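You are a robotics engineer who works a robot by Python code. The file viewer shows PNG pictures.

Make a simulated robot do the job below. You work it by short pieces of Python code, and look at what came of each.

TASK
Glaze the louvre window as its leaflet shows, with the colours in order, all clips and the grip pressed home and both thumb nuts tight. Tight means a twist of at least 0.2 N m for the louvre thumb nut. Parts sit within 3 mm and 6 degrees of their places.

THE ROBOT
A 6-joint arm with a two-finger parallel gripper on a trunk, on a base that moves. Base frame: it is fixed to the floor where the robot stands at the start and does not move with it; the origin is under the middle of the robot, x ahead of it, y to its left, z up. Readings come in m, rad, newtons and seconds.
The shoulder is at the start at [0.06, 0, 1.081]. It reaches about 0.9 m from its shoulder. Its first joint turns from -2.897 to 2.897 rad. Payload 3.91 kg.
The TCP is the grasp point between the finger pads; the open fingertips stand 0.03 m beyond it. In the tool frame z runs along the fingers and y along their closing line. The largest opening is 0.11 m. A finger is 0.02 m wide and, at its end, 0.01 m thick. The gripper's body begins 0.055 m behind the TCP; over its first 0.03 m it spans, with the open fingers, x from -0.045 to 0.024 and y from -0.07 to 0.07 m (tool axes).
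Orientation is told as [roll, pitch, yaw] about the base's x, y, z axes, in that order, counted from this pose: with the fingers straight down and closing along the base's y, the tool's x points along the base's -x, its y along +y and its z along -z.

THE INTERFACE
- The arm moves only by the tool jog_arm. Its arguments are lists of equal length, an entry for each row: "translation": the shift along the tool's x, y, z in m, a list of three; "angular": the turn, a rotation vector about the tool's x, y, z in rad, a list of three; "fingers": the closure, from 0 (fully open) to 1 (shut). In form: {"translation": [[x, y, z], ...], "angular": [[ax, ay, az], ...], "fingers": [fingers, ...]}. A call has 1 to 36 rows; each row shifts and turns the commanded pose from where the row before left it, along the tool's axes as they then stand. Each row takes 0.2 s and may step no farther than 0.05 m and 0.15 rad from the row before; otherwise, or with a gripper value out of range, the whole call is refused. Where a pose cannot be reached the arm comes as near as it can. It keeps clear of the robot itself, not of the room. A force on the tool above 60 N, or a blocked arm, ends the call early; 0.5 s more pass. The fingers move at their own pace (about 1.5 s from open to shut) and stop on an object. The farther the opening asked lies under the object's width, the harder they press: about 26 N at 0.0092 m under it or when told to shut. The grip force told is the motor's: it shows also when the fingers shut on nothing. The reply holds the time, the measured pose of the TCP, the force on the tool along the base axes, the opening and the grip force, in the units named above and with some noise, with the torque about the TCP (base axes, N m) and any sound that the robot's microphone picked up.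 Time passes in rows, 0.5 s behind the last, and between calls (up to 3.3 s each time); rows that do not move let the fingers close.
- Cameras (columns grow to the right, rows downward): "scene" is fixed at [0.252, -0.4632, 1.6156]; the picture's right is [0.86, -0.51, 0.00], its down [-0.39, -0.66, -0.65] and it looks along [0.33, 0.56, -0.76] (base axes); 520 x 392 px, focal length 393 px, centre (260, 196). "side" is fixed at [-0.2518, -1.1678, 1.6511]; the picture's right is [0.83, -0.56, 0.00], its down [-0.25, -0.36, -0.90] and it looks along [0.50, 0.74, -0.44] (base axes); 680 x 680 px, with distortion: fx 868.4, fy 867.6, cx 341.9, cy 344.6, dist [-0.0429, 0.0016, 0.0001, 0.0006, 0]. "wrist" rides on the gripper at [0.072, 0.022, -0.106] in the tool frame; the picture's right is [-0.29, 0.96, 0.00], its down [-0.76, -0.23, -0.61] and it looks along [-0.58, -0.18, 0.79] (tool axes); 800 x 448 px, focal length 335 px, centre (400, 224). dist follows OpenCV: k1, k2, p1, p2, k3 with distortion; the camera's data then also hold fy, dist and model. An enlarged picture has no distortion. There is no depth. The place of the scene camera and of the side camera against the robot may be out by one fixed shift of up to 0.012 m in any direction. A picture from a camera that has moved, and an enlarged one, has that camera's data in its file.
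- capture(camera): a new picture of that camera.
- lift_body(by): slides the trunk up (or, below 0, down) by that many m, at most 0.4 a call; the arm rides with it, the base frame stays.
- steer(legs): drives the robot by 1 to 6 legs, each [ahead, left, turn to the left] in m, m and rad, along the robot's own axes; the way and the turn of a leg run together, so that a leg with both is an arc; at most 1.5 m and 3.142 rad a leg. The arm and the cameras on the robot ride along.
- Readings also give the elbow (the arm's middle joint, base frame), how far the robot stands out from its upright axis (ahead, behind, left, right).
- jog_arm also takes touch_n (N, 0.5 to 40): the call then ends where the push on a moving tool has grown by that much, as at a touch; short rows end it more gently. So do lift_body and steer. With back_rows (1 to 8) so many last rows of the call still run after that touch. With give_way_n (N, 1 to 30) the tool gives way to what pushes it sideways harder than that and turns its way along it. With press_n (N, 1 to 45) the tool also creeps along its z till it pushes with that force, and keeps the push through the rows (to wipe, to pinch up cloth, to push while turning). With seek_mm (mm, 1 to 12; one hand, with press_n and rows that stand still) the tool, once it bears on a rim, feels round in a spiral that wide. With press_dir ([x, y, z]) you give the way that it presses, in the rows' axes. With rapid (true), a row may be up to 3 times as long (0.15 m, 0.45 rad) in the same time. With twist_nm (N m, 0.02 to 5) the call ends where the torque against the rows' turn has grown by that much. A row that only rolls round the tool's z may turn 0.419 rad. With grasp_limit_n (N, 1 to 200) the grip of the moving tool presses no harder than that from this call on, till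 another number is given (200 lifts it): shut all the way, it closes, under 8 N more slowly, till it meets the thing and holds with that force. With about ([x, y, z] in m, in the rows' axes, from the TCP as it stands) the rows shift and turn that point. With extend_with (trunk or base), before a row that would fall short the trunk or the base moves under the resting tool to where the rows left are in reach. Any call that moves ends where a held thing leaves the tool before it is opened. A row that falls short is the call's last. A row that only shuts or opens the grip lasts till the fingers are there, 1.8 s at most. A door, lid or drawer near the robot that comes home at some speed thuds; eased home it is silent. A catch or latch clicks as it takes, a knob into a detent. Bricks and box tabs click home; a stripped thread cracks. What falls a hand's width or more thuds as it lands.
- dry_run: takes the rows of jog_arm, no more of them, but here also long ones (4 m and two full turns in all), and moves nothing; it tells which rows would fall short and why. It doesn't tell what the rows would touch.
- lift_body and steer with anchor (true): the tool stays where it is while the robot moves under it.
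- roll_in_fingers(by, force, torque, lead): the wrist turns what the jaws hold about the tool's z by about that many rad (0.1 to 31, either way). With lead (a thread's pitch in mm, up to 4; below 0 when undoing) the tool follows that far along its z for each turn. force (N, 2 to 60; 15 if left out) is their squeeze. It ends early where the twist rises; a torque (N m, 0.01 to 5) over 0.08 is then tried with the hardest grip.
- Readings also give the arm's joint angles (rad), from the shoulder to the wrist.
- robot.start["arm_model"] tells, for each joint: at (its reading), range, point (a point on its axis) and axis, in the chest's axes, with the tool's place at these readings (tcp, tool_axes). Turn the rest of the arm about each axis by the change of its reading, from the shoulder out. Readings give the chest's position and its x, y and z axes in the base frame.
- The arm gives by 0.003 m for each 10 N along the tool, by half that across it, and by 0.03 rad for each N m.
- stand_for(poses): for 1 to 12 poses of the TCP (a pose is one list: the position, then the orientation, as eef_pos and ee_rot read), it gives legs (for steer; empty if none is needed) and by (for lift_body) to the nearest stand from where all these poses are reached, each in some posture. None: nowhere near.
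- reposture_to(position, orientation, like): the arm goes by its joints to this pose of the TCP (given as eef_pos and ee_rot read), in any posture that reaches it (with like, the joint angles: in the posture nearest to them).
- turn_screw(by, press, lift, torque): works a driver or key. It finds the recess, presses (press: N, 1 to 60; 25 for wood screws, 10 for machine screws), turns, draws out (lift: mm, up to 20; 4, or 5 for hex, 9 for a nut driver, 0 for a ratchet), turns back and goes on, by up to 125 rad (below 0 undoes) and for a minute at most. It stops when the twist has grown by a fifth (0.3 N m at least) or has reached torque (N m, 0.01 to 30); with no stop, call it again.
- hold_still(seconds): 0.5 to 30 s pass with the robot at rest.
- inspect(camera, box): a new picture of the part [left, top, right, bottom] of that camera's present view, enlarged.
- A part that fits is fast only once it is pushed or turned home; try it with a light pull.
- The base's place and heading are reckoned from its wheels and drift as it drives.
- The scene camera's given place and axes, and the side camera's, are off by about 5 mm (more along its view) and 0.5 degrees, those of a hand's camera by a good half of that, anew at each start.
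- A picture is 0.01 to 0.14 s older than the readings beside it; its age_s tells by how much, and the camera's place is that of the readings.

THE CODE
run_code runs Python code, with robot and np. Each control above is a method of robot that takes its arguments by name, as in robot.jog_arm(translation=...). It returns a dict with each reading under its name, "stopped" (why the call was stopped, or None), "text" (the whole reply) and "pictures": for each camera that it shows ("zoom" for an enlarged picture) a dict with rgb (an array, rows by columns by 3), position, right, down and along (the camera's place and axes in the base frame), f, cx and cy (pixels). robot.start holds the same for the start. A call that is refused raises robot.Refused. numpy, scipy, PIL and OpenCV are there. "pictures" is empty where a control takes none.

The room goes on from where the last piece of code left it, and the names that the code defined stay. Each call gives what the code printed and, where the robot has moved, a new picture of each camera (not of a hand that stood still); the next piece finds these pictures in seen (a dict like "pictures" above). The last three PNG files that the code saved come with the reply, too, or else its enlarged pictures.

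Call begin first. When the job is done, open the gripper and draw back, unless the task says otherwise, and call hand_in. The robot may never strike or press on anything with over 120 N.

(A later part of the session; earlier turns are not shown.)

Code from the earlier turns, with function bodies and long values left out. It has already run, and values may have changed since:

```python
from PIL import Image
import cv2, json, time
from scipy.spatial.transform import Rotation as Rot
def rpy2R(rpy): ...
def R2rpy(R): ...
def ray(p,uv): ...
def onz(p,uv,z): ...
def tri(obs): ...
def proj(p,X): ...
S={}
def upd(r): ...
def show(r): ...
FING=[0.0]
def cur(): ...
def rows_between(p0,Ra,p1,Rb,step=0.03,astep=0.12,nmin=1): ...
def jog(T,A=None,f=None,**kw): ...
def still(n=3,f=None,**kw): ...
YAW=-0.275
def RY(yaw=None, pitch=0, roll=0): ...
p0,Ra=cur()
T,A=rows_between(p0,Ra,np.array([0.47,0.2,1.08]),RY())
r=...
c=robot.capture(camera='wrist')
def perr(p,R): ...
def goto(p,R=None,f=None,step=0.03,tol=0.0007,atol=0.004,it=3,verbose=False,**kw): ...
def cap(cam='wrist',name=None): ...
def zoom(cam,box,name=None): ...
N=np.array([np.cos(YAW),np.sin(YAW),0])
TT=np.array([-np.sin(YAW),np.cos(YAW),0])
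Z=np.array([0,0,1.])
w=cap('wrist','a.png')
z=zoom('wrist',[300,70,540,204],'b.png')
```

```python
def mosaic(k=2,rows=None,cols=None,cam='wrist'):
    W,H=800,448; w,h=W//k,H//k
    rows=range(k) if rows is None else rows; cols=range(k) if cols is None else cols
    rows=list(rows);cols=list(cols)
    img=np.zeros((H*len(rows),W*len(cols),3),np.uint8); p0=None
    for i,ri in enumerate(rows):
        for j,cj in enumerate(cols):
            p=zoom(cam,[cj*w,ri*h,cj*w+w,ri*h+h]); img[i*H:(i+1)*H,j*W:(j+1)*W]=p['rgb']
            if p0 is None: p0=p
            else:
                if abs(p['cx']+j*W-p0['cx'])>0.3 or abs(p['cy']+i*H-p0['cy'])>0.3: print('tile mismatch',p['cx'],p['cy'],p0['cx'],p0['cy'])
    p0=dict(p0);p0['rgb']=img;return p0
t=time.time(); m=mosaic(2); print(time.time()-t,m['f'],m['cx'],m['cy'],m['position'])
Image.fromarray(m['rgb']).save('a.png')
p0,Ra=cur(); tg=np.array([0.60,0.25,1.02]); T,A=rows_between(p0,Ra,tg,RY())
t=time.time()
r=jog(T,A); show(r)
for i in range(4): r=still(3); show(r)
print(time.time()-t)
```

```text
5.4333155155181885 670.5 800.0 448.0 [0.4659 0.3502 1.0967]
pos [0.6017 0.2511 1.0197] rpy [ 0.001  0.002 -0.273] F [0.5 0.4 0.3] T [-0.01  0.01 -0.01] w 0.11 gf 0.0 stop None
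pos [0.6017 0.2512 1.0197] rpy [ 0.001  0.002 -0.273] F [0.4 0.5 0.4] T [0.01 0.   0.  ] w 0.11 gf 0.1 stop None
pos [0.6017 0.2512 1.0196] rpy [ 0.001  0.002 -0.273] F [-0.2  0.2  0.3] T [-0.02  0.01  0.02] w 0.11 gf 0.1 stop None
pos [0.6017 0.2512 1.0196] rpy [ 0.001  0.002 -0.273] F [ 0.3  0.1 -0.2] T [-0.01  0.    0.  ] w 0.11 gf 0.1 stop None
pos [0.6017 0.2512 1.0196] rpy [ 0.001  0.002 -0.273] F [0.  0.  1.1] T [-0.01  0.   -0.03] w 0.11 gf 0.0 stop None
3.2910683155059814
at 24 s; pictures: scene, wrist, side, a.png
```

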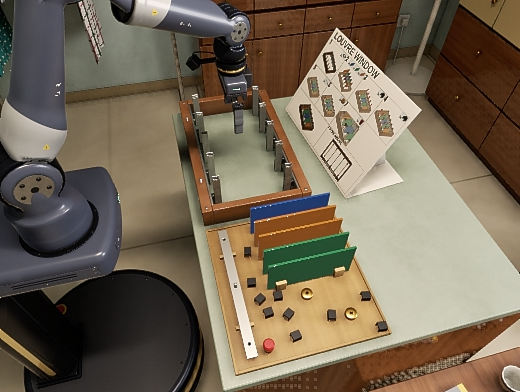

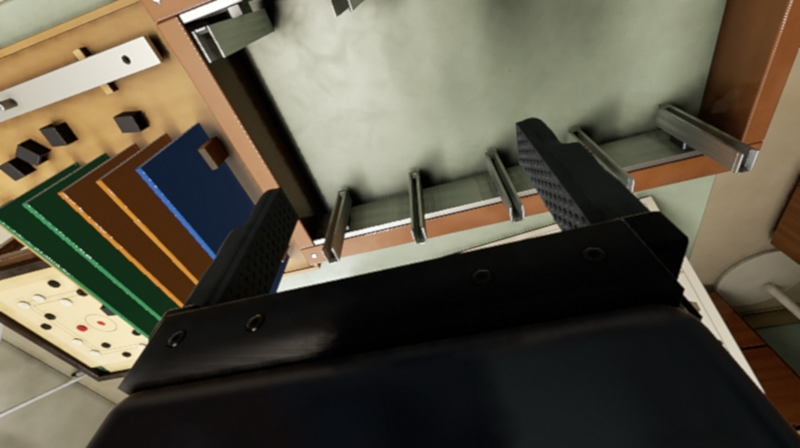

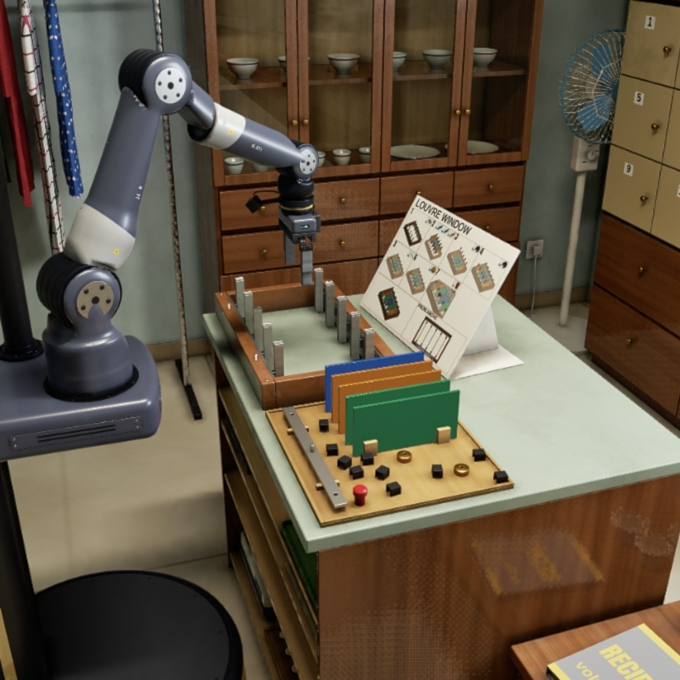

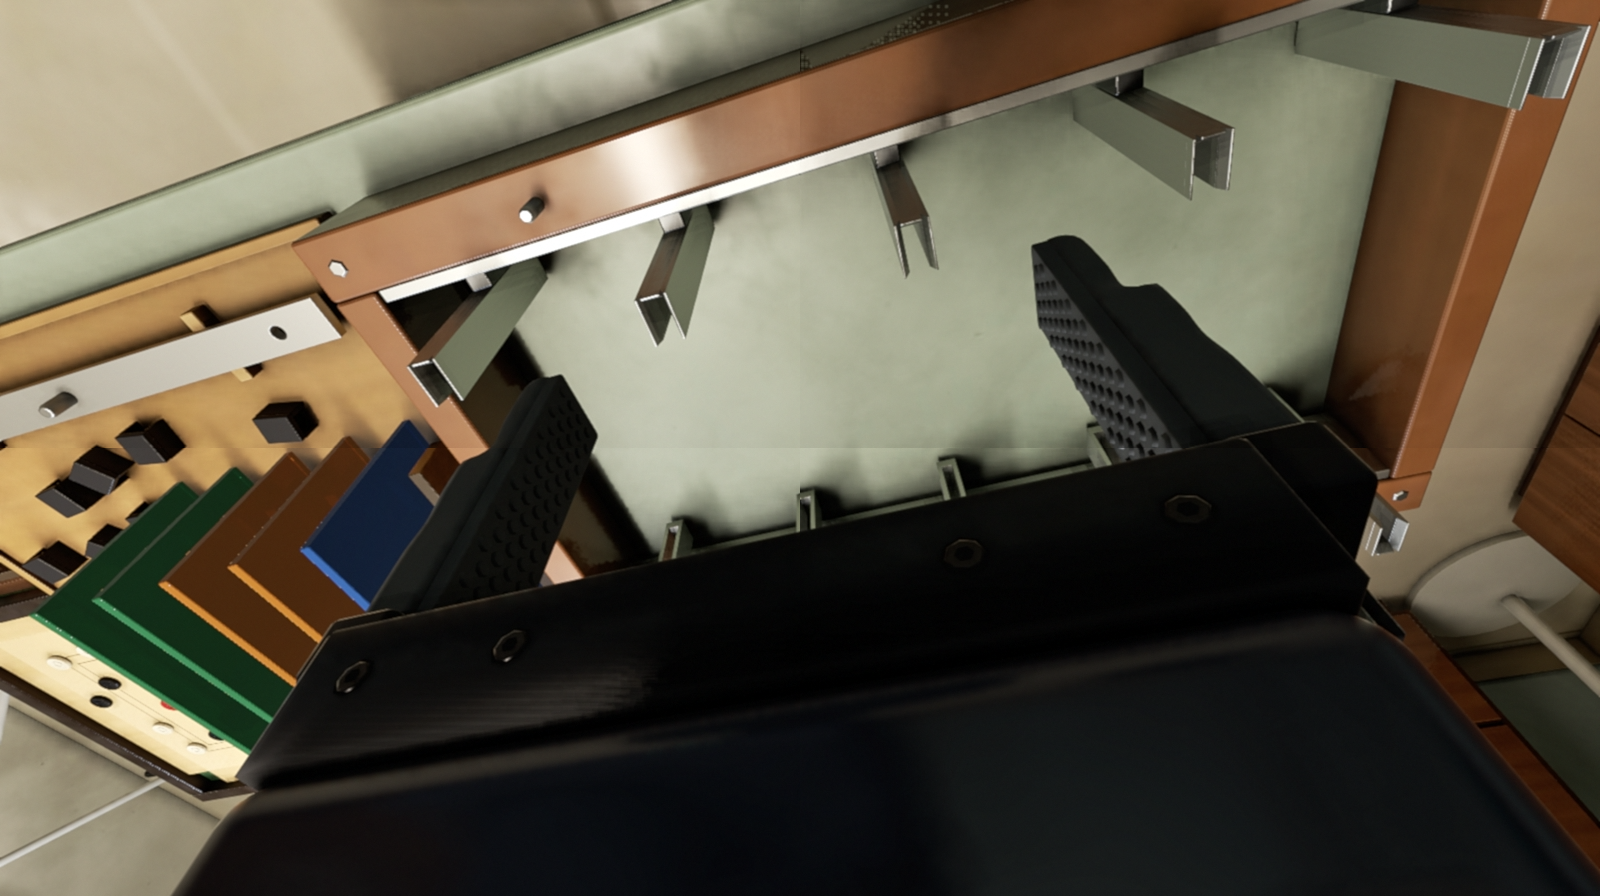

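```python
CAMP=np.array([0.072,0.022,-0.106])
def view_pose(C,yaw,pitch=0,roll=0,pt=(-0.03,0,0.17)):
    R=rpy2R([roll,pitch,yaw]); return np.array(C)-R@np.array(pt),R
views=[]
C=np.array([0.50,-0.17,0.81])
plan=[(YAW,0,0,(-0.03,0,0.19)),(YAW,0.3,0,(-0.03,0,0.19)),(YAW,-0.25,0,(-0.03,0,0.19)),(YAW,0,0.3,(-0.03,0,0.2)),(YAW,0,-0.3,(-0.03,0,0.2)),(YAW+0.8,0,0,(-0.03,0,0.19)),(YAW+1.57,0,0,(-0.03,0,0.19)),(YAW+1.57,0.25,0,(-0.01,0,0.2))]
goto([0.50,0.0,1.05],it=0)
for y,pi,ro,pt in plan:
    p,R=view_pose(C,y,pi,ro,pt)
    r=goto(p,R,it=0); show(r)
    if r['stopped']: break
    views.append(mosaic(2))
Image.fromarray(views[0]['rgb'][:640]).save('a.png')
```

```text
pos [ 0.4715 -0.1614  1.0005] rpy [ 0.001  0.002 -0.273] F [ 0.2 -0.6  0. ] T [-0.03  0.   -0.02] w 0.11 gf 0.0 stop None
pos [ 0.5255 -0.1789  1.0005] rpy [-0.004  0.297 -0.283] F [ 0.1 -0.1  0.1] T [-0.02  0.   -0.03] w 0.11 gf 0.2 stop None
pos [ 0.4269 -0.15    0.9873] rpy [-0.005 -0.252 -0.271] F [ 1.1 -0.5  0. ] T [-0.05 -0.02 -0.03] w 0.11 gf 0.1 stop None
pos [ 0.4547 -0.2198  0.9996] rpy [ 0.305  0.    -0.276] F [ 0.1  0.4 -0.1] T [-0.02  0.02 -0.03] w 0.11 gf 0.1 stop None
pos [ 0.4873 -0.1029  1.0007] rpy [-0.299 -0.004 -0.278] F [0.5 0.1 0.2] T [ 0.02 -0.02  0.03] w 0.11 gf 0.1 stop None
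pos [ 0.4764 -0.1871  1.0011] rpy [0.008 0.004 0.529] F [ 0.1  1.1 -1.1] T [0.05 0.01 0.02] w 0.11 gf 0.0 stop None
pos [ 0.491  -0.1979  1.0007] rpy [-0.002 -0.001  1.294] F [-0.9 -0.1  0.4] T [ 0.02 -0.03  0.01] w 0.11 gf 0.0 stop None
pos [ 0.509  -0.1317  1.0047] rpy [-0.001  0.257  1.293] F [-0.3  0.1  0.5] T [-0.01  0.   -0.03] w 0.11 gf 0.1 stop None
at 40 s; pictures: scene, wrist, side, a.png
```

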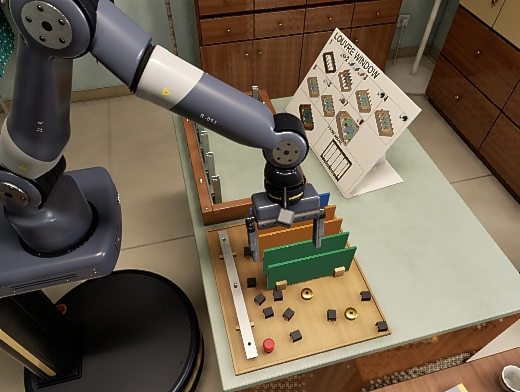

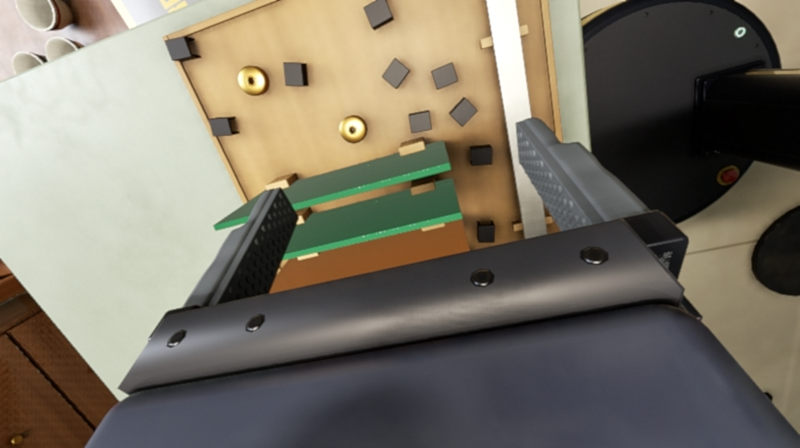

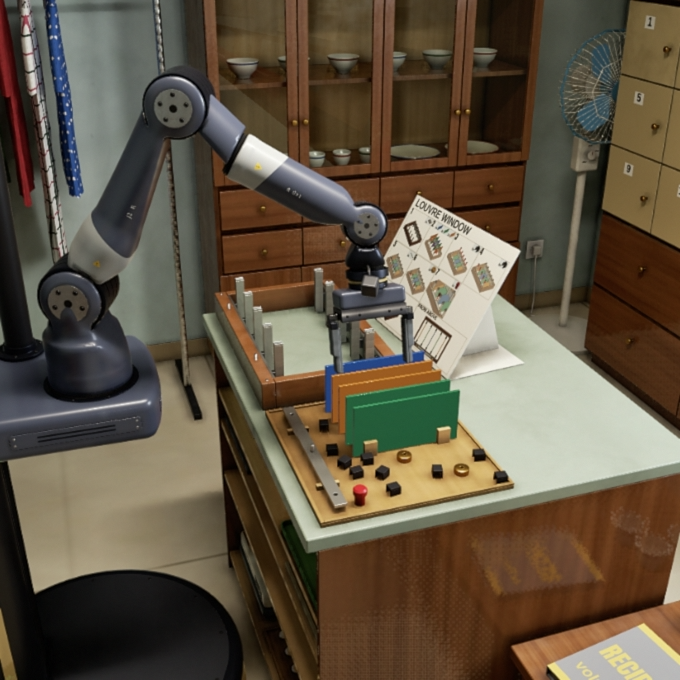

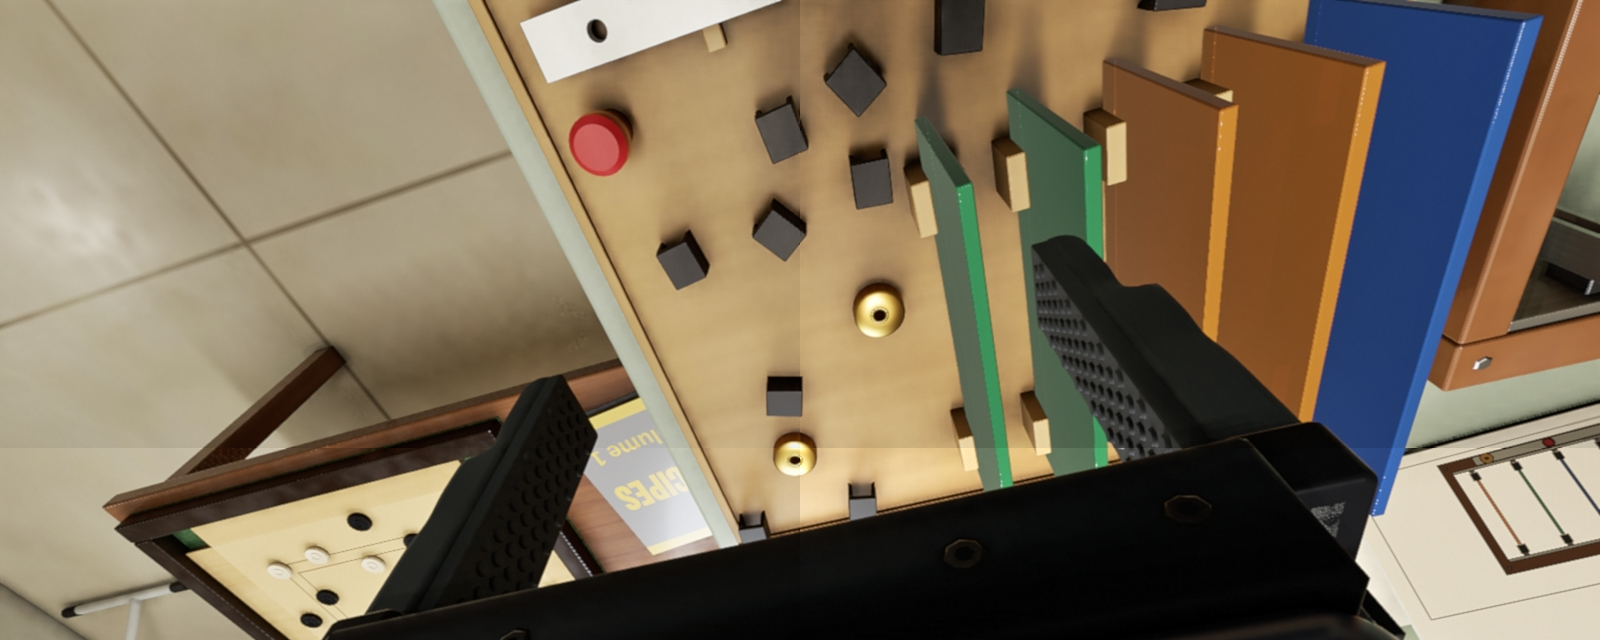

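```python
plan=[(YAW,0,0,(0.04,0,0.2)),(YAW-0.8,0,0,(-0.01,0,0.2)),(YAW-1.5,0,0,(-0.03,0,0.2)),(YAW-1.5,-0.2,0,(-0.03,0,0.21)),(YAW-0.4,0,0,(-0.08,0,0.2)),(YAW,0,0,(-0.11,0.0,0.19))]
for y,pi,ro,pt in plan:
    p,R=view_pose(C,y,pi,ro,pt)
    r=goto(p,R,it=0); show(r)
    if r['stopped']: break
    views.append(mosaic(2))
def ortho(p,c,half,res,e1=None,e2=None):
    # picture: right = -TT (e1), up = N
    e1=-TT if e1 is None else e1; e2=-N if e2 is None else e2
    hx,hy=(half,half) if np.isscalar(half) else half
    nx,ny=int(round(2*hx/res)),int(round(2*hy/res))
    a,b=np.meshgrid((np.arange(nx)+.5)*res-hx,(np.arange(ny)+.5)*res-hy)
    X=np.array(c)+a[...,None]*e1+b[...,None]*e2
    uv=proj(p,X.reshape(-1,3)).reshape(ny,nx,2).astype(np.float32)-0.5
    return cv2.remap(p['rgb'],uv[...,0],uv[...,1],cv2.INTER_CUBIC)
v=views[0]
pts={'nut1':onz(v,(879,315),0.815),'nut2':onz(v,(795,460),0.815),'hole1':onz(v,(597,31),0.82),'grip':onz(v,(599,143),0.835)}
print(pts)
G=np.vstack([np.hstack([ortho(v,c,0.0165,0.0003) for v in views]) for c in pts.values()])
Image.fromarray(G).save('a.png')
```

```text
pos [ 0.5405 -0.1809  1.01  ] rpy [ 0.004  0.002 -0.272] F [-1.4  0.4  0.6] T [ 0.03  0.   -0.03] w 0.11 gf 0.1 stop None
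pos [ 0.4945 -0.1606  1.0084] rpy [ 0.001  0.    -1.077] F [ 0.5 -0.3  0. ] T [0.   0.02 0.03] w 0.11 gf 0.2 stop None
pos [ 0.507  -0.1398  1.0118] rpy [ 0.    -0.003 -1.779] F [ 1.3 -0.7  0. ] T [ 0.03 -0.01  0.04] w 0.11 gf 0.0 stop None
pos [ 0.5131 -0.0994  1.013 ] rpy [ 0.004 -0.2   -1.77 ] F [ 0.3 -0.3 -0.7] T [-0.01  0.    0.04] w 0.11 gf 0.1 stop None
pos [ 0.4385 -0.1211  1.0068] rpy [ 0.005 -0.003 -0.675] F [-0.2  0.  -0.1] T [-0.01  0.01 -0.02] w 0.11 gf 0.1 stop None
pos [ 0.393  -0.139   1.0007] rpy [-0.002  0.006 -0.276] F [ 0.  -0.5 -0.6] T [-0.01  0.02 -0.06] w 0.11 gf 0.0 stop None
{'nut1': array([ 0.5493, -0.1664,  0.815 ]), 'nut2': array([ 0.6018, -0.2477,  0.815 ]), 'hole1': array([ 0.3918, -0.1982,  0.82  ]), 'grip': array([ 0.42  , -0.2185,  0.835 ])}
at 51 s; pictures: scene, wrist, side, a.png
```

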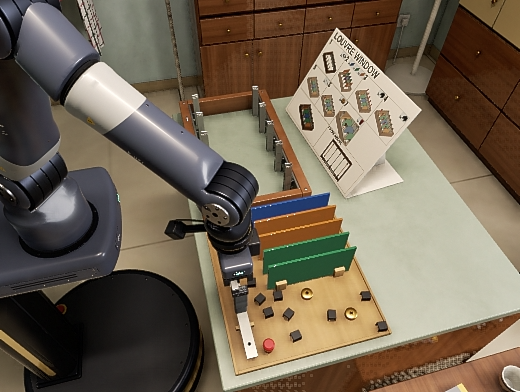

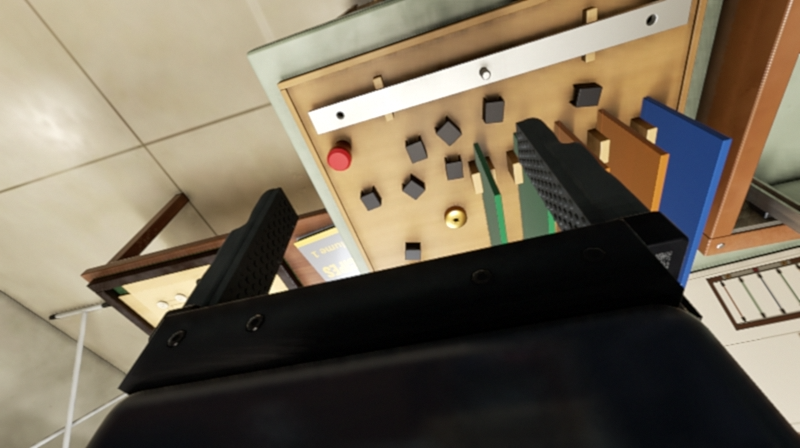

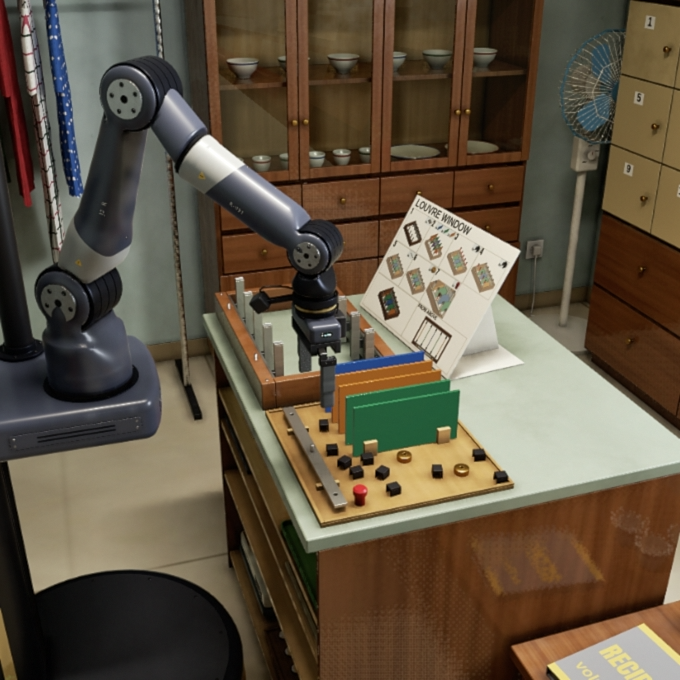

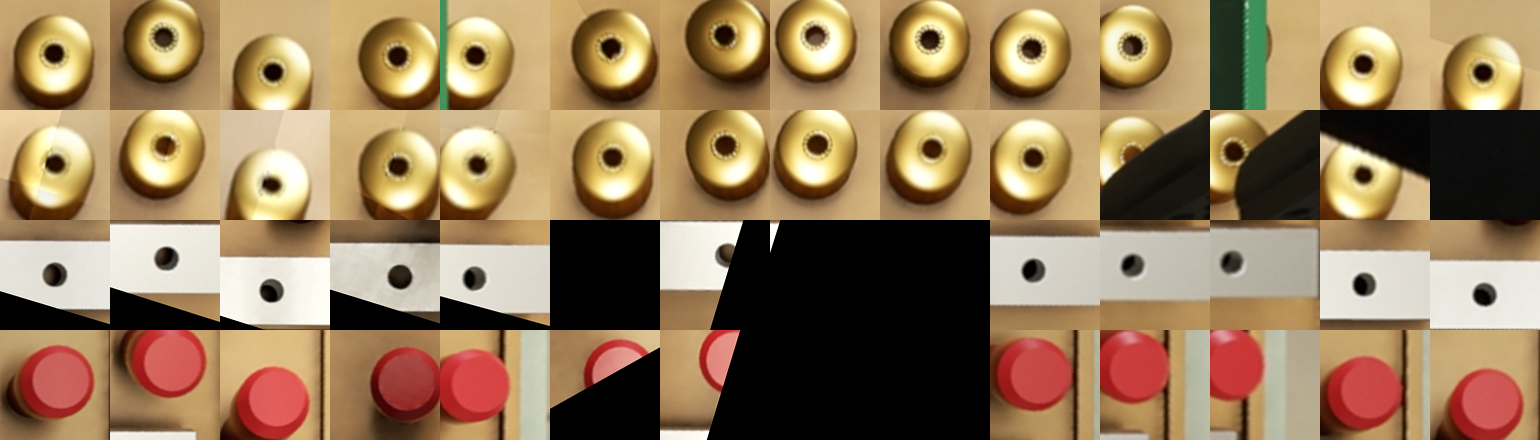

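```python
from scipy.optimize import least_squares
man={'nut1':{0:(54,54),1:(54,37),2:(53,72),3:(68,56),4:(36,56),5:(61,47),6:(64,35),7:(46,36),8:(50,39),9:(41,48),10:(32,45),12:(43,64),13:(54,73)},
'nut2':{0:(55,53),1:(55,36),2:(51,75),3:(69,57),4:(38,55),5:(62,48),6:(65,35),7:(47,35),8:(52,38),9:(43,48),11:(24,42),12:(43,65)},
'hole1':{0:(55,55),1:(56,38),2:(51,71),3:(70,57),4:(34,58),9:(43,50),10:(32,45),11:(22,42),12:(44,65),13:(55,75)}}
OBS=[]
for n,d in man.items():
    for i,(a,b) in d.items():
        X=pts[n]+((a+.5)*.0003-.0165)*(-TT)+((b+.5)*.0003-.0165)*(-N)
        OBS.append((n,i,proj(views[i],X)))
for n in man: print(n,*tri([(views[i],uv) for m_,i,uv in OBS if m_==n]))
# nominal camera in tool frame
def camR(p): return np.stack([p['right'],p['down'],p['along']],1)
tc=np.array([rpy2R(v['rpy']).T@(v['position']-v['tcp']) for v in views]); print(tc.mean(0),tc.std(0))
Rc=Rot.from_matrix([rpy2R(v['rpy']).T@camR(v) for v in views]).mean().as_matrix(); print(Rc)
TC0=tc.mean(0); RC0=Rc
HE=np.zeros(6)
def corr(p,he=None,d=None):
    he=HE if he is None else he
    if p.get('corr'): p=p['raw']
    Rw=Rot.from_matrix(camR(p)).as_matrix(); Rt=Rw@RC0.T
    pos=p['position']+Rt@he[:3]; Rn=Rt@Rot.from_rotvec(he[3:6]).as_matrix()@RC0
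    if d is not None:
        dR=Rot.from_rotvec(d[3:]).as_matrix(); wr=p['tcp']-Rt[:,2]*0.2
        pos=wr+dR@(pos-wr)+d[:3]; Rn=dR@Rn
    q=dict(p); q.update(position=pos,right=Rn[:,0],down=Rn[:,1],along=Rn[:,2],corr=True,raw=p); return q
names=list(man)
def res(x):
    cs=[corr(v,x[:6]) for v in views]; X=dict(zip(names,x[6:].reshape(-1,3)))
    return np.concatenate([proj(cs[i],X[n])-uv for n,i,uv in OBS]+[x[:3]/0.003,x[3:6]/0.006])
s=least_squares(res,np.r_[np.zeros(6),np.concatenate([pts[n] for n in names])],x_scale=0.001)
print(s.x[:6],s.x[6:].reshape(-1,3)); print(np.std(s.fun)); print(np.sqrt(np.diag(np.linalg.inv(s.jac.T@s.jac)))*np.std(s.fun))
for (n,i,uv),e in zip(OBS,s.fun.reshape(-1,2)): print(n,i,e.round(1),end='; ')
```

```text
nut1 [ 0.5568 -0.1674  0.8001] [1.2, 1.34, 0.89, 0.92, 0.36, 1.51, 2.69, 2.96, 1.14, 1.04, 3.3, 1.57, 1.85]
nut2 [ 0.612  -0.253   0.8004] [1.25, 1.15, 0.94, 1.31, 0.7, 0.99, 2.42, 3.0, 1.07, 1.22, 1.64, 1.89]
hole1 [ 0.3897 -0.2017  0.8033] [1.45, 1.77, 0.8, 0.68, 0.49, 0.52, 2.91, 1.54, 0.51, 0.94]
[ 0.0726  0.0221 -0.1064] [0.0009 0.0008 0.0008]
[[-0.29   -0.7595 -0.5823]
 [ 0.957  -0.2301 -0.1765]
 [ 0.0001 -0.6085  0.7936]]
[ 0.0021  0.0028 -0.0029  0.0025 -0.0005 -0.0065] [[ 0.5579 -0.1652  0.7985]
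 [ 0.6147 -0.2519  0.7984]
 [ 0.3896 -0.201   0.8023]]
0.6681242342402571
[0.0006 0.0007 0.0008 0.0019 0.0019 0.0017 0.0002 0.0002 0.0004 0.0003 0.0003 0.0005 0.0002 0.0002 0.0004]
nut1 0 [ 1.1 -0.7]; nut1 1 [ 0.7 -1. ]; nut1 2 [ 0.6 -0.2]; nut1 3 [-0.4  0.1]; nut1 4 [0.5 0.6]; nut1 5 [-0.9 -0.4]; nut1 6 [ 0.2 -0.3]; nut1 7 [-0.3  0.3]; nut1 8 [-0.3 -0.1]; nut1 9 [-1.2  0.5]; nut1 10 [1.1 0.6]; nut1 12 [ 0.  -0.1]; nut1 13 [0.3 0.5]; nut2 0 [ 0.9 -0.9]; nut2 1 [ 0.4 -0.7]; nut2 2 [0.1 0.3]; nut2 3 [-0.   0.1]; nut2 4 [0.9 0.4]; nut2 5 [-1.1  0.1]; nut2 6 [ 0.  -0.2]; nut2 7 [-0.6 -0. ]; nut2 8 [ 0.1 -0.3]; nut2 9 [-0.2  0.4]; nut2 11 [-0.9 -0.1]; nut2 12 [0.1 0.7]; hole1 0 [ 0.9 -1.1]; hole1 1 [ 0.8 -1.2]; hole1 2 [-0.8  0. ]; hole1 3 [-0.6  1.4]; hole1 4 [-0.1  1.6]; hole1 9 [-0.2  0.1]; hole1 10 [1.1 0.5]; hole1 11 [-1.3 -0.5]; hole1 12 [-0.4 -0.9]; hole1 13 [0.2 0.5];
at 51 s; pictures: none, as the robot has not moved
```

```python
HE1=s.x[:6].copy()
def fromtcp(v):
    R=rpy2R(v['rpy']); Rn=R@RC0; q=dict(v); q.update(position=v['tcp']+R@TC0,right=Rn[:,0],down=Rn[:,1],along=Rn[:,2]); return q
v2=[fromtcp(v) for v in views]
def res2(x):
    cs=[corr(v,x[:6]) for v in v2]; X=dict(zip(names,x[6:].reshape(-1,3)))
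    return np.concatenate([proj(cs[i],X[n])-uv for n,i,uv in OBS]+[x[:3]/0.003,x[3:6]/0.006])
s2=least_squares(res2,s.x,x_scale=0.001); print(s2.x[:6],np.std(s2.fun))
def tool_from_cam(p):
    if p.get('corr'): p=p['raw']
    Rt=Rot.from_matrix(camR(p)).as_matrix()@RC0.T
    return p['position']-Rt@TC0,Rt
for v in views:
    p,R=tool_from_cam(v); print((p-v['tcp'])*1000,Rot.from_matrix(R@rpy2R(v['rpy']).T).as_rotvec()*1000)
for i in range(3):
    t=time.time(); c=cap(); print(c['position'],c['along'],time.time()-t)
```

```text
[ 0.001   0.0027 -0.0039  0.0013  0.0004 -0.0017] 0.9999911325943257
[ 0.3884 -0.2584 -0.5957] [-1.3053 -1.735  -0.3491]
[ 0.3101 -0.5393 -0.0091] [-2.1472 -0.9506  1.7221]
[-0.1762 -0.3204 -0.9988] [ 2.5904 -1.5648 -1.3638]
[ 0.1016  0.8433 -0.2823] [-1.1121 -0.3165  1.256 ]
[-1.0678  1.3306  0.8454] [ 0.0351 -2.1815  0.0329]
[-1.3704  1.0944  0.4522] [-0.8327  1.0551  1.0176]
[ 0.1897 -0.085  -0.4108] [-0.6423  2.2848  0.011 ]
[ 0.4937  1.9074 -0.2917] [-1.8432 -0.4269 -1.2733]
[-0.0098  1.0502  0.4675] [-1.5789  1.1128 -0.8745]
[-0.5187  0.8857  2.1921] [-2.3802 -1.9437  1.3734]
[-1.3692  0.4221 -0.3447] [-0.5856 -0.2587 -0.0481]
[-0.8903 -0.3925 -0.6136] [ 1.6489 -1.1453  0.1916]
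[ 0.0913 -0.508  -0.4121] [ 1.0936  3.7069 -0.0498]
[ 0.1745 -0.4376 -0.5915] [ 1.0162 -0.5122  0.5244]
[ 0.3299 -0.0985  1.1069] [ 0.5077 -0.3277 -0.7968] 2.085940361022949
[ 0.3299 -0.0985  1.1069] [ 0.5077 -0.3277 -0.7968] 1.3873915672302246
[ 0.3299 -0.0985  1.1069] [ 0.5077 -0.3277 -0.7968] 1.163710594177246
at 51 s; pictures: none, as the robot has not moved
```

```python
HE=HE1.copy()
from scipy.ndimage import gaussian_filter1d
def samp(p,X):
    sh=X.shape[:-1]; uv=proj(p,X.reshape(-1,3)).reshape(sh+(2,)).astype(np.float32)-0.5
    if 'f32' not in p: p['f32']=p['rgb'].astype(np.float32)
    H,W=p['rgb'].shape[:2]
    ok=(uv[...,0]>1)&(uv[...,1]>1)&(uv[...,0]<W-2)&(uv[...,1]<H-2)
    return cv2.remap(p['f32'],uv[...,0],uv[...,1],cv2.INTER_CUBIC),ok
def edges(p,X,Nr,rng=0.001,res=0.00005,sign=0,sig=3):
    ss=np.arange(-rng,rng+res/2,res); I,ok=samp(p,X[:,None,:]+ss[None,:,None]*Nr[:,None,:])
    g=gaussian_filter1d(I,sig,axis=1,order=1,mode='nearest')
    m=np.linalg.norm(g,axis=2) if sign==0 else sign*g.sum(2)/1.73
    k=m[:,1:-1].argmax(1)+1; ii=np.arange(len(X)); a,b,c=m[ii,k-1],m[ii,k],m[ii,k+1]
    off=np.clip(0.5*(a-c)/(a-2*b+c-1e-9),-1,1)
    return ss[k]+off*res,b*ok.all(1)*(k>1)*(k<len(ss)-2)
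def circfit(p,c,r,rng=0.001,sign=0,n=48,it=2):
    c=np.array(c,float); th=np.linspace(0,2*np.pi,n,endpoint=False); Nr=np.stack([np.cos(th),np.sin(th),0*th],1)
    for _ in range(it):
        s_,w=edges(p,c+r*Nr,Nr,rng,sign=sign); ok=w>0.25*np.median(w)+1e-6
        if ok.sum()<n*0.6: return None
        A=np.c_[Nr[ok,:2],np.ones(ok.sum())]
        f=least_squares(lambda x:(A@x-s_[ok]*1000),np.zeros(3),loss='cauchy',f_scale=0.08)
        c=c+np.r_[f.x[:2],0]/1000; r=r+f.x[2]/1000; rng=min(rng,0.0007)
    return c,r,np.median(np.abs(f.fun))
X=dict(zip(names,s.x[6:].reshape(-1,3)))
cv=[corr(v) for v in views]
X['hole2']=onz(cv[13],(652*2,19*2),X['hole1'][2]); X['grip']=tri([(cv[0],(599,143)),(cv[13],(339*2,157.5*2))])[0]
print(X)
rad={'nut1':0.0028,'nut2':0.0028,'hole1':0.0037,'hole2':0.0037,'grip':0.0085}
sg={'nut1':1,'nut2':1,'hole1':1,'hole2':1,'grip':-1}
OBS=[]
for n in X:
    for i,v in enumerate(cv):
        f=circfit(v,X[n],rad[n],sign=sg[n],rng=0.0012)
        if f and f[2]<0.07 and np.linalg.norm(f[0]-X[n])<0.0012: OBS.append((n,i,proj(v,f[0]))); print(n,i,((f[0]-X[n])*1000)[:2].round(2),round(f[1]*1000,2),round(f[2],3),end=' | ')
names=list(X)
s=least_squares(res,np.r_[HE,np.concatenate([X[n] for n in names])],x_scale=0.001,loss='soft_l1',f_scale=0.5)
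print();print(s.x[:6],s.x[6:].reshape(-1,3)); print(np.std(s.fun)); print(np.sqrt(np.diag(np.linalg.inv(s.jac.T@s.jac)))[:6]*np.std(s.fun))
for (n,i,uv),e in sorted(zip(OBS,s.fun.reshape(-1,2)),key=lambda a:a[0][1]): print(n,i,e.round(1),end='; ')
```

```text
{'nut1': array([ 0.5579, -0.1652,  0.7985]), 'nut2': array([ 0.6147, -0.2519,  0.7984]), 'hole1': array([ 0.3896, -0.201 ,  0.8023]), 'hole2': array([0.4598, 0.054 , 0.8023]), 'grip': array([ 0.4208, -0.2268,  0.8071])}
nut1 0 [ 0.27 -0.69] 3.14 0.06 | nut1 1 [ 0.26 -0.31] 3.1 0.059 | nut1 3 [0.26 0.31] 3.21 0.067 | nut1 4 [-0.12  0.23] 3.08 0.058 | nut1 6 [0.17 0.02] 3.27 0.061 | nut1 7 [0.02 0.26] 3.24 0.041 | nut1 8 [0.1  0.31] 3.19 0.061 | nut1 9 [0.26 0.32] 3.2 0.053 | nut2 7 [-0.02  0.1 ] 3.28 0.064 | nut2 8 [-0.02 -0.03] 3.16 0.067 | hole1 0 [ 0.35 -0.43] 3.87 0.04 | hole1 1 [ 0.08 -0.57] 3.81 0.044 | hole1 2 [0.37 0.12] 3.85 0.051 | hole1 3 [-0.06  0.6 ] 3.92 0.037 | hole1 4 [-0.43  0.41] 3.74 0.053 | hole1 9 [0.02 0.02] 3.72 0.059 | hole1 12 [ 0.67 -0.38] 3.68 0.061 | 
[ 0.0013  0.0016 -0.0012 -0.0004  0.0002 -0.0057] [[ 0.5578 -0.1653  0.7983]
 [ 0.613  -0.2508  0.8008]
 [ 0.3903 -0.2007  0.8028]
 [ 0.4598  0.054   0.8023]
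 [ 0.4208 -0.2268  0.8071]]
0.6711346667484179
Traceback (most recent call last):
  File "code15", line 39, in <module>
    print();print(s.x[:6],s.x[6:].reshape(-1,3)); print(np.std(s.fun)); print(np.sqrt(np.diag(np.linalg.inv(s.jac.T@s.jac)))[:6]*np.std(s.fun))
                                                                                              ~~~~~~~~~~~~~^^^^^^^^^^^^^^^
numpy.linalg.LinAlgError: Singular matrix
at 51 s; pictures: none, as the robot has not moved
```

```python
HE=HE1.copy()
def grid(img,c,half,res,step=0.01,e1=None,e2=None,col=(0,255,255)):
    return img
def W(n,t,z=0): return n*N+t*TT+z*Z
def NT(X): X=np.array(X); return np.stack([X@N,X@TT,X[...,2]],-1)
def opix(c,half,res,uv):
    hx,hy=(half,half) if np.isscalar(half) else half
    return np.array(c)+((uv[0])*res-hx)*(-TT)+((uv[1])*res-hy)*(-N)
cT=W(0.57,-0.01,0.803); hT=(0.17,0.18)
A=ortho(cv[7],cT,hT,0.0005); B=ortho(cv[13],cT,hT,0.0005)
Image.fromarray(np.hstack([A,B])).save('a.png')
```

```text
at 51 s; pictures: a.png
```

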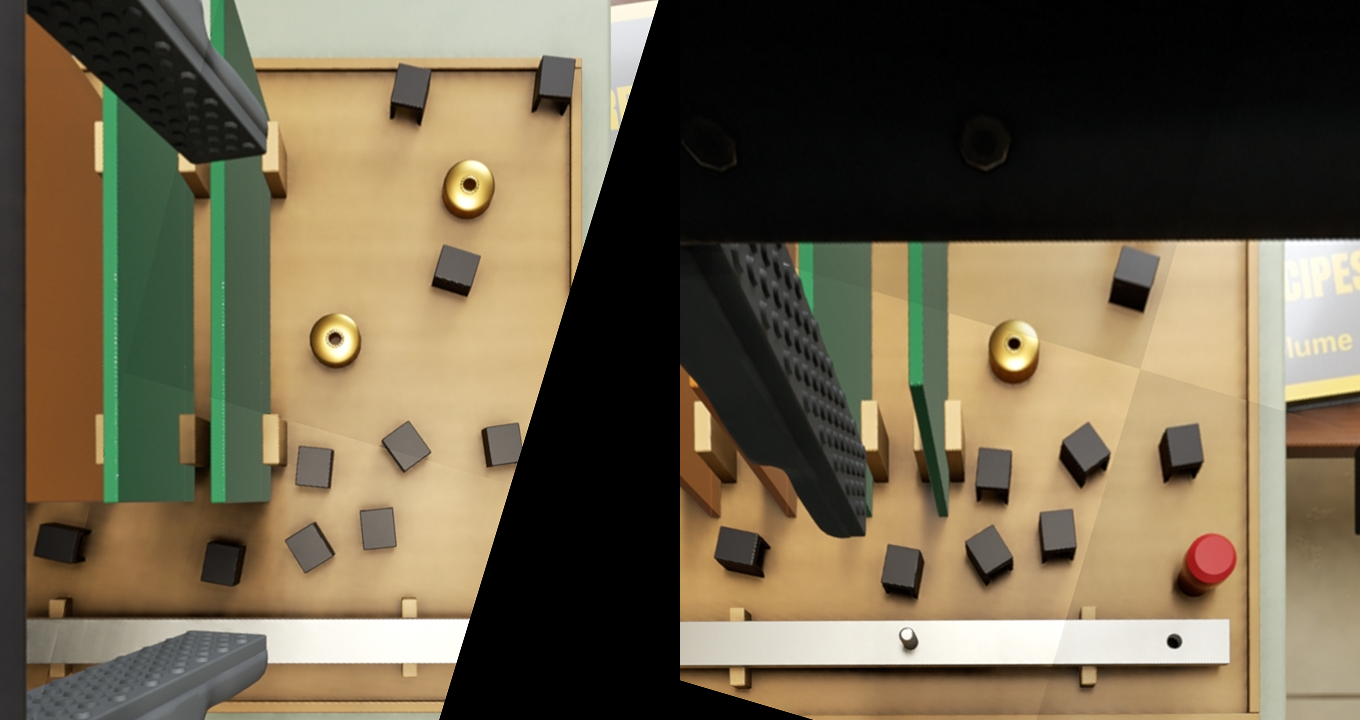

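```python
# clips: first guesses from the left flattened picture (px, angle of the long side from N, ccw +)
g=[(411,86,-8),(555,77,-5),(457,265,-15),(315,466,-3),(406,446,36),(503,444,7),(378,528,3),(310,547,33),(222,564,-8),(56,541,80)]
clips=[]
for u,v_,a in g:
    X0=opix(cT,hT,0.0005,(u,v_)); clips.append([X0[0],X0[1],0.803,YAW+np.radians(a)])
clips=np.array(clips); CL=np.array([0.020,0.0165])
def rect_edges(c,yaw,L,Wd):
    e1=np.array([np.cos(yaw),np.sin(yaw),0]); e2=np.array([-np.sin(yaw),np.cos(yaw),0]); c=np.array(c[:3])
    return [(c+e1*L/2,e1,e2,Wd),(c-e1*L/2,-e1,e2,Wd),(c+e2*Wd/2,e2,e1,L),(c-e2*Wd/2,-e2,e1,L)]
def rays(p,uv):
    uv=np.atleast_2d(uv); d=p['along']+((uv[:,0]-p['cx'])/p['f'])[:,None]*p['right']+((uv[:,1]-p['cy'])/p.get('fy',p['f']))[:,None]*p['down']; return d
def onzs(p,uv,z):
    d=rays(p,uv); return p['position']+d*((z-p['position'][2])/d[:,2])[:,None]
def find_edge(p,m,nrm,al,ln,rng,sign=0,frac=0.7,n=9,thr=1.5):
    Xs=m+np.linspace(-.5,.5,n)[:,None]*ln*frac*al; s_,w=edges(p,Xs,np.tile(nrm,(n,1)),rng,sign=sign)
    if (w>thr).sum()<n-1: return None
    ok=w>thr; tt=np.linspace(-1,1,n); k=np.polyfit(tt[ok],s_[ok],1); 
    if np.std(s_[ok]-np.polyval(k,tt[ok]))>0.0001: return None
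    return proj(p,np.array([Xs[0]+nrm*np.polyval(k,-1),Xs[-1]+nrm*np.polyval(k,1)]))
D=np.zeros((len(views),6))
X={'nut1':np.array([0.5579,-0.1652,0.7985]),'nut2':np.array([0.6147,-0.2519,0.7984]),'hole1':np.array([0.3896,-0.201,0.8023])}
names=list(X)
OBSm=[]
for n,d in man.items():
    for i,(a,b) in d.items():
        OBSm.append((n,i,proj(views[i],pts[n]+((a+.5)*.0003-.0165)*(-TT)+((b+.5)*.0003-.0165)*(-N))))
for itn,rng in enumerate([0.002,0.001,0.0006]):
    cv=[corr(v,HE,d) for v,d in zip(views,D)]
    EO=[]
    for ci,c in enumerate(clips):
        for ei,(m,nr,al,ln) in enumerate(rect_edges(c,c[3],*CL)):
            for i,v in enumerate(cv):
                dv=v['position']-m
                if dv@nr/np.linalg.norm(dv)>-0.02: continue
                e=find_edge(v,m,nr,al,ln,rng,sign=1)
                if e is not None: EO.append((ci,ei,i,e))
    def unpack(x): return x[:6],x[6:8],x[8:48].reshape(10,4),x[48:57].reshape(3,3),x[57:].reshape(-1,6)
    def resb(x):
        he,cl,cs_,Xp,Dv=unpack(x); cs=[corr(v,he,d) for v,d in zip(views,Dv)]
        E=[rect_edges(c,c[3],*cl) for c in cs_]; out=[]
        for ci,ei,i,e in EO:
            m,nr,_,_=E[ci][ei]; out.append((onzs(cs[i],e,m[2])-m)@nr/0.0001)
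        Xd=dict(zip(names,Xp))
        out+= [(proj(cs[i],Xd[n])-uv)/0.5 for n,i,uv in OBSm]
        return np.concatenate(out),np.concatenate([he[:3]/0.003,he[3:]/0.006,(Dv[:,:3]/0.0003).ravel(),(Dv[:,3:]/0.001).ravel(),(cs_[:,2]-cs_[:,2].mean())/0.001])
    def rr(x):
        a,b=resb(x); return np.r_[np.sign(a)*np.sqrt(4*np.log1p(a*a/4)),b]
    x0=np.r_[HE,CL,clips.ravel(),np.concatenate([X[n] for n in names]),D.ravel()]
    sb=least_squares(rr,x0,x_scale=0.001,max_nfev=8)
    HE,CL,clips,Xp,D=[a.copy() for a in unpack(sb.x)]; X=dict(zip(names,Xp))
    a,b=resb(sb.x); print(len(EO),HE*1000,CL,np.median(abs(a)))
print(np.sqrt(np.diag(np.linalg.inv(sb.jac.T@sb.jac)))[:6]*1000)
print(np.c_[clips[:,:3],np.degrees(clips[:,3]-YAW)]); print(X); print((D*1000).round(2))
```

```text
197 [  1.6107   0.4954  -0.8237  -1.9908  -0.2649 -12.3389] [0.0199 0.0169] 0.7663752547675695
185 [  1.8549   1.0559  -0.7178   0.0155  -1.7191 -12.0604] [0.0198 0.0168] 0.37973281272935666
177 [ 1.909   1.423  -0.8508 -0.7651 -1.7513 -7.2208] [0.0199 0.0168] 0.3505669326225853
[0.428  0.3399 1.2711 0.7419 0.6919 2.0909]
[[  0.6673  -0.2354   0.802  -12.4219]
 [  0.6547  -0.3002   0.8017  -5.526 ]
 [  0.5729  -0.2339   0.802  -17.4589]
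 [  0.4981  -0.1377   0.8017  -5.5884]
 [  0.4956  -0.1852   0.8016  35.8354]
 [  0.4857  -0.2133   0.8014   8.1492]
 [  0.4596  -0.1603   0.8016   5.8314]
 [  0.4597  -0.1244   0.8017  31.8055]
 [  0.4638  -0.0797   0.8016 -10.3773]
 [  0.4959  -0.0035   0.8016  78.0889]]
{'nut1': array([ 0.5577, -0.1654,  0.7981]), 'nut2': array([ 0.6139, -0.2515,  0.7982]), 'hole1': array([ 0.3902, -0.2009,  0.8018])}
[[-0.1   0.26  0.14  1.05  0.26  0.46]
 [-0.04  0.2  -0.21  0.77  0.09 -0.33]
 [-0.21  0.17  0.52  0.45  0.37  0.05]
 [ 0.12 -0.16 -0.42 -0.59  0.08 -0.67]
 [ 0.28 -0.25 -0.28 -0.04 -0.19  1.16]
 [ 0.21 -0.23 -0.51 -0.91 -0.44 -0.89]
 [-0.15  0.08  0.1  -0.33 -0.   -0.18]
 [-0.09 -0.21 -0.09 -0.29  0.27  1.59]
 [-0.05 -0.05 -0.23 -0.1   0.52  0.87]
 [ 0.01 -0.06 -0.12 -0.22  0.1  -0.53]
 [ 0.2  -0.07  0.65 -0.63 -1.01  0.66]
 [-0.24  0.13 -0.09  0.53  0.7  -0.53]
 [-0.22  0.3   0.55 -0.08 -0.34 -0.86]
 [ 0.27 -0.1  -0.   -0.44 -1.17 -0.84]]
at 51 s; pictures: none, as the robot has not moved
```

```python
import pickle
goto([0.42,0.0,1.03],it=0)
r=goto([0.60,0.29,1.0],it=0); show(r)
fv=[]
for f in [0,0.4,0.8,1.0]:
    r=still(2,f=f); r=still(3); print(f,r['grip_width'],r['grip_force'])
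    z=zoom('wrist',[220,90,620,314]); z['w']=r['grip_width']; fv.append(z)
r=still(1,f=0.0)
def intool(p,he=None):
    he=HE if he is None else he
    Rn=Rot.from_rotvec(he[3:6]).as_matrix()@RC0; q={k:p[k] for k in ['rgb','f','cx','cy']}
    q.update(position=TC0+he[:3],right=Rn[:,0],down=Rn[:,1],along=Rn[:,2]); return q
def draw(img,p,Xs,col=(0,255,0),closed=False,th=1):
    uv=np.atleast_2d(proj(p,np.array(Xs)))-0.5
    cv2.polylines(img,[np.round(uv*16).astype(np.int32)],closed,col,th,cv2.LINE_AA,4); return img
def gam(img,g=0.55): return (255*(img/255.)**g).astype(np.uint8)
ims=[]
for z in fv:
    im=gam(z['rgb']); q=intool(z)
    for sgn in (1,-1):
        y=sgn*z['w']/2
        draw(im,q,[[0.01,y,-0.03],[0.01,y,0.03],[-0.01,y,0.03],[-0.01,y,-0.03]])
    ims.append(im)
Image.fromarray(np.vstack([np.hstack(ims[:2]),np.hstack(ims[2:])])).save('a.png')
```

```text
pos [0.5996 0.2882 1.0003] rpy [ 0.002  0.002 -0.278] F [ 0.2 -0.5  0.1] T [ 0.05 -0.01 -0.01] w 0.11 gf 0.1 stop None
0 0.11 0.1
0.4 0.0661 0.1
0.8 0.0224 0.0
1.0 0.0 18.0
at 65 s; pictures: scene, wrist, side, a.png
```

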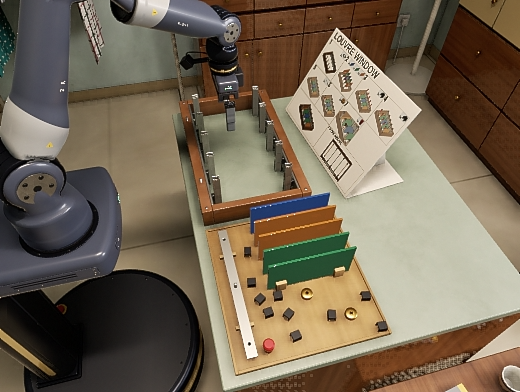

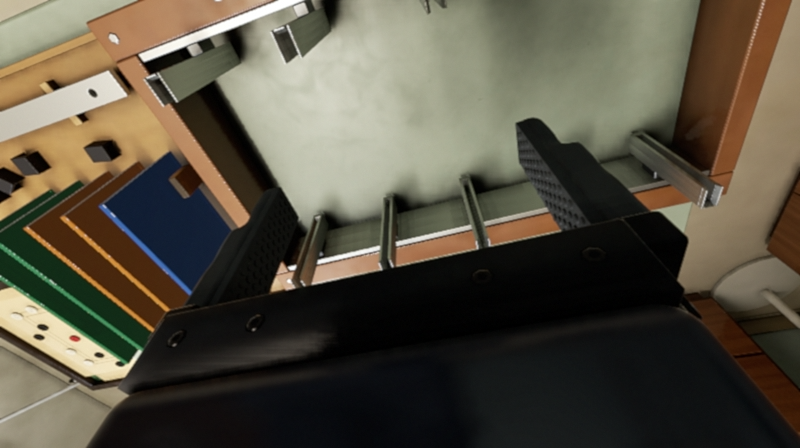

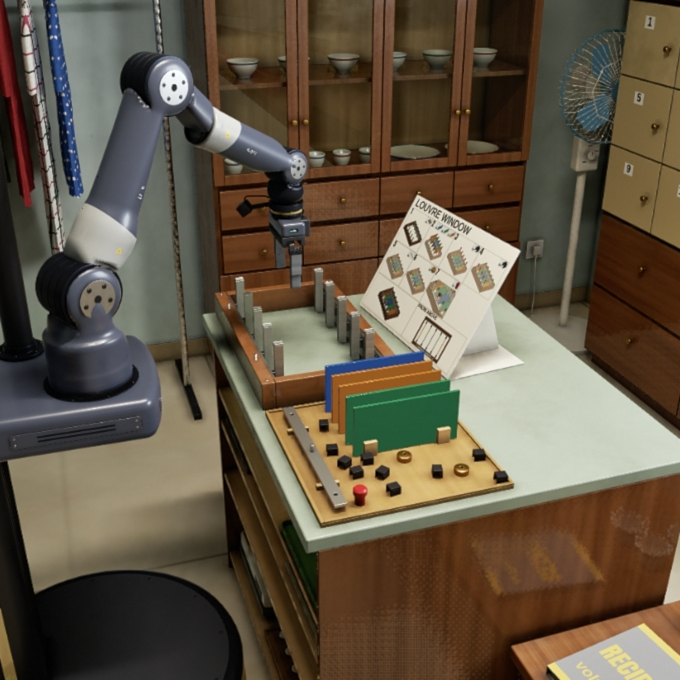

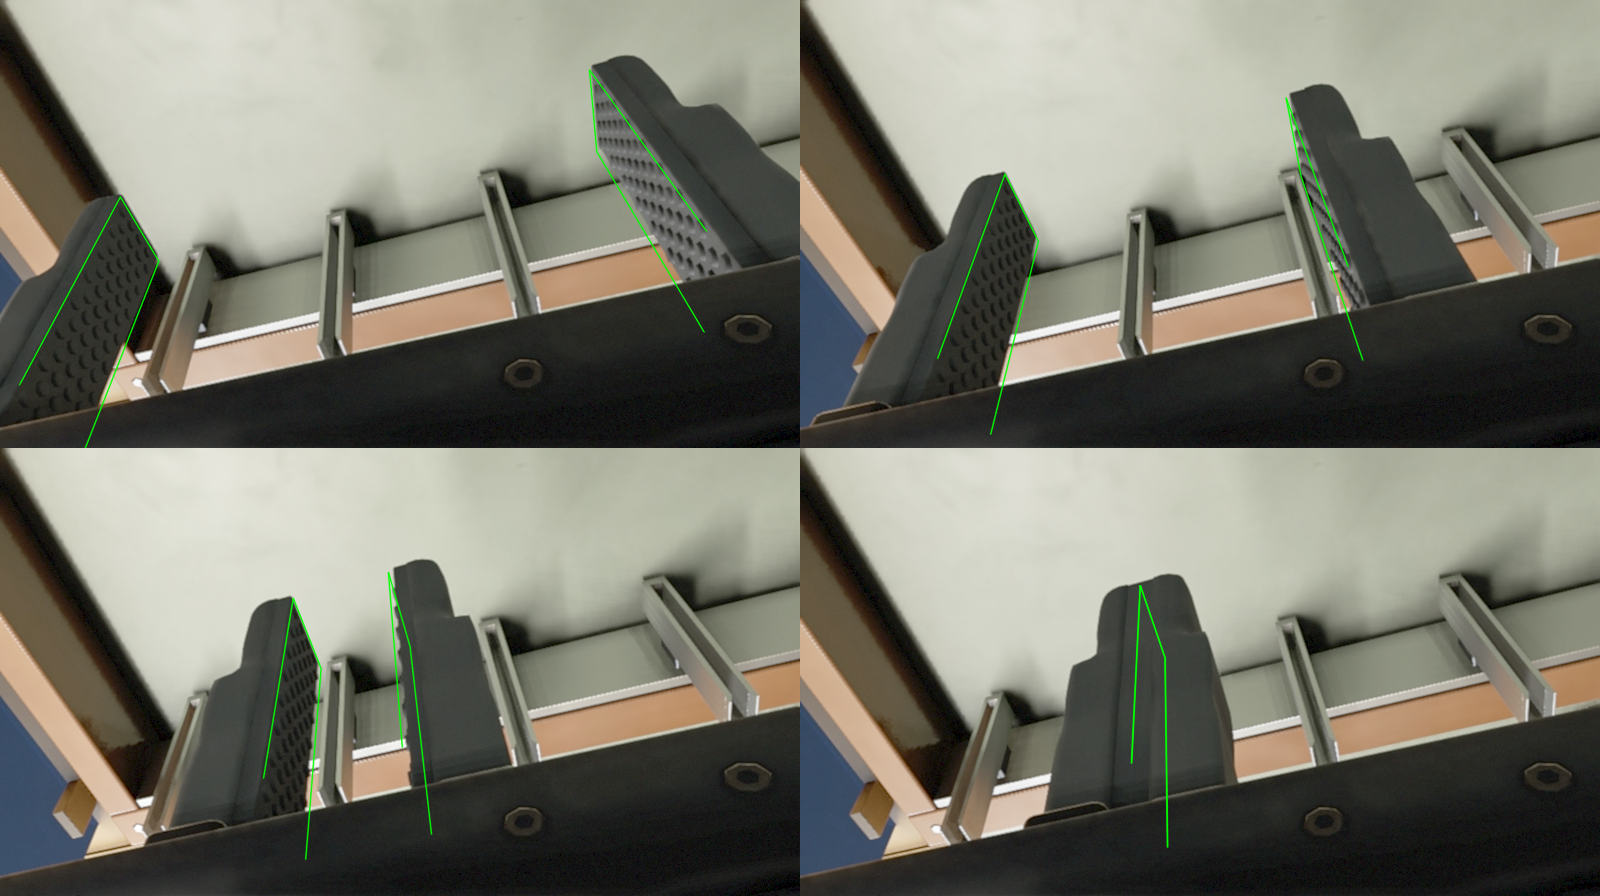

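```python
fr=[]
for (n_,t_,yw,z_) in [(0.61,0.32,0,0.99),(0.61,0.44,0,0.99),(0.61,0.56,0,0.99),(0.53,0.44,0,1.03),(0.42,0.56,0,0.99),(0.42,0.44,0,0.99),(0.42,0.32,0,0.99),(0.50,0.33,1.57,1.0),(0.50,0.47,1.57,1.0),(0.50,0.60,1.57,1.0)]:
    r=goto(W(n_,t_,z_),RY(YAW+yw),it=0); 
    if r['stopped']: show(r); break
    fr.append(mosaic(2))
show(r)
cF=W(0.515,0.45,0.905)
cf=[corr(v) for v in fr]
Image.fromarray(np.vstack([ortho(cf[1],W(0.61,0.45,0.905),(0.2,0.05),0.00027),ortho(cf[5],W(0.42,0.45,0.905),(0.2,0.05),0.00027)])).save('a.png')
```

```text
pos [0.6455 0.4422 1.0018] rpy [-0.001  0.     1.293] F [-0.1  0.7 -0.1] T [0.   0.01 0.  ] w 0.1099 gf 0.1 stop None
at 84 s; pictures: scene, wrist, side, a.png
```

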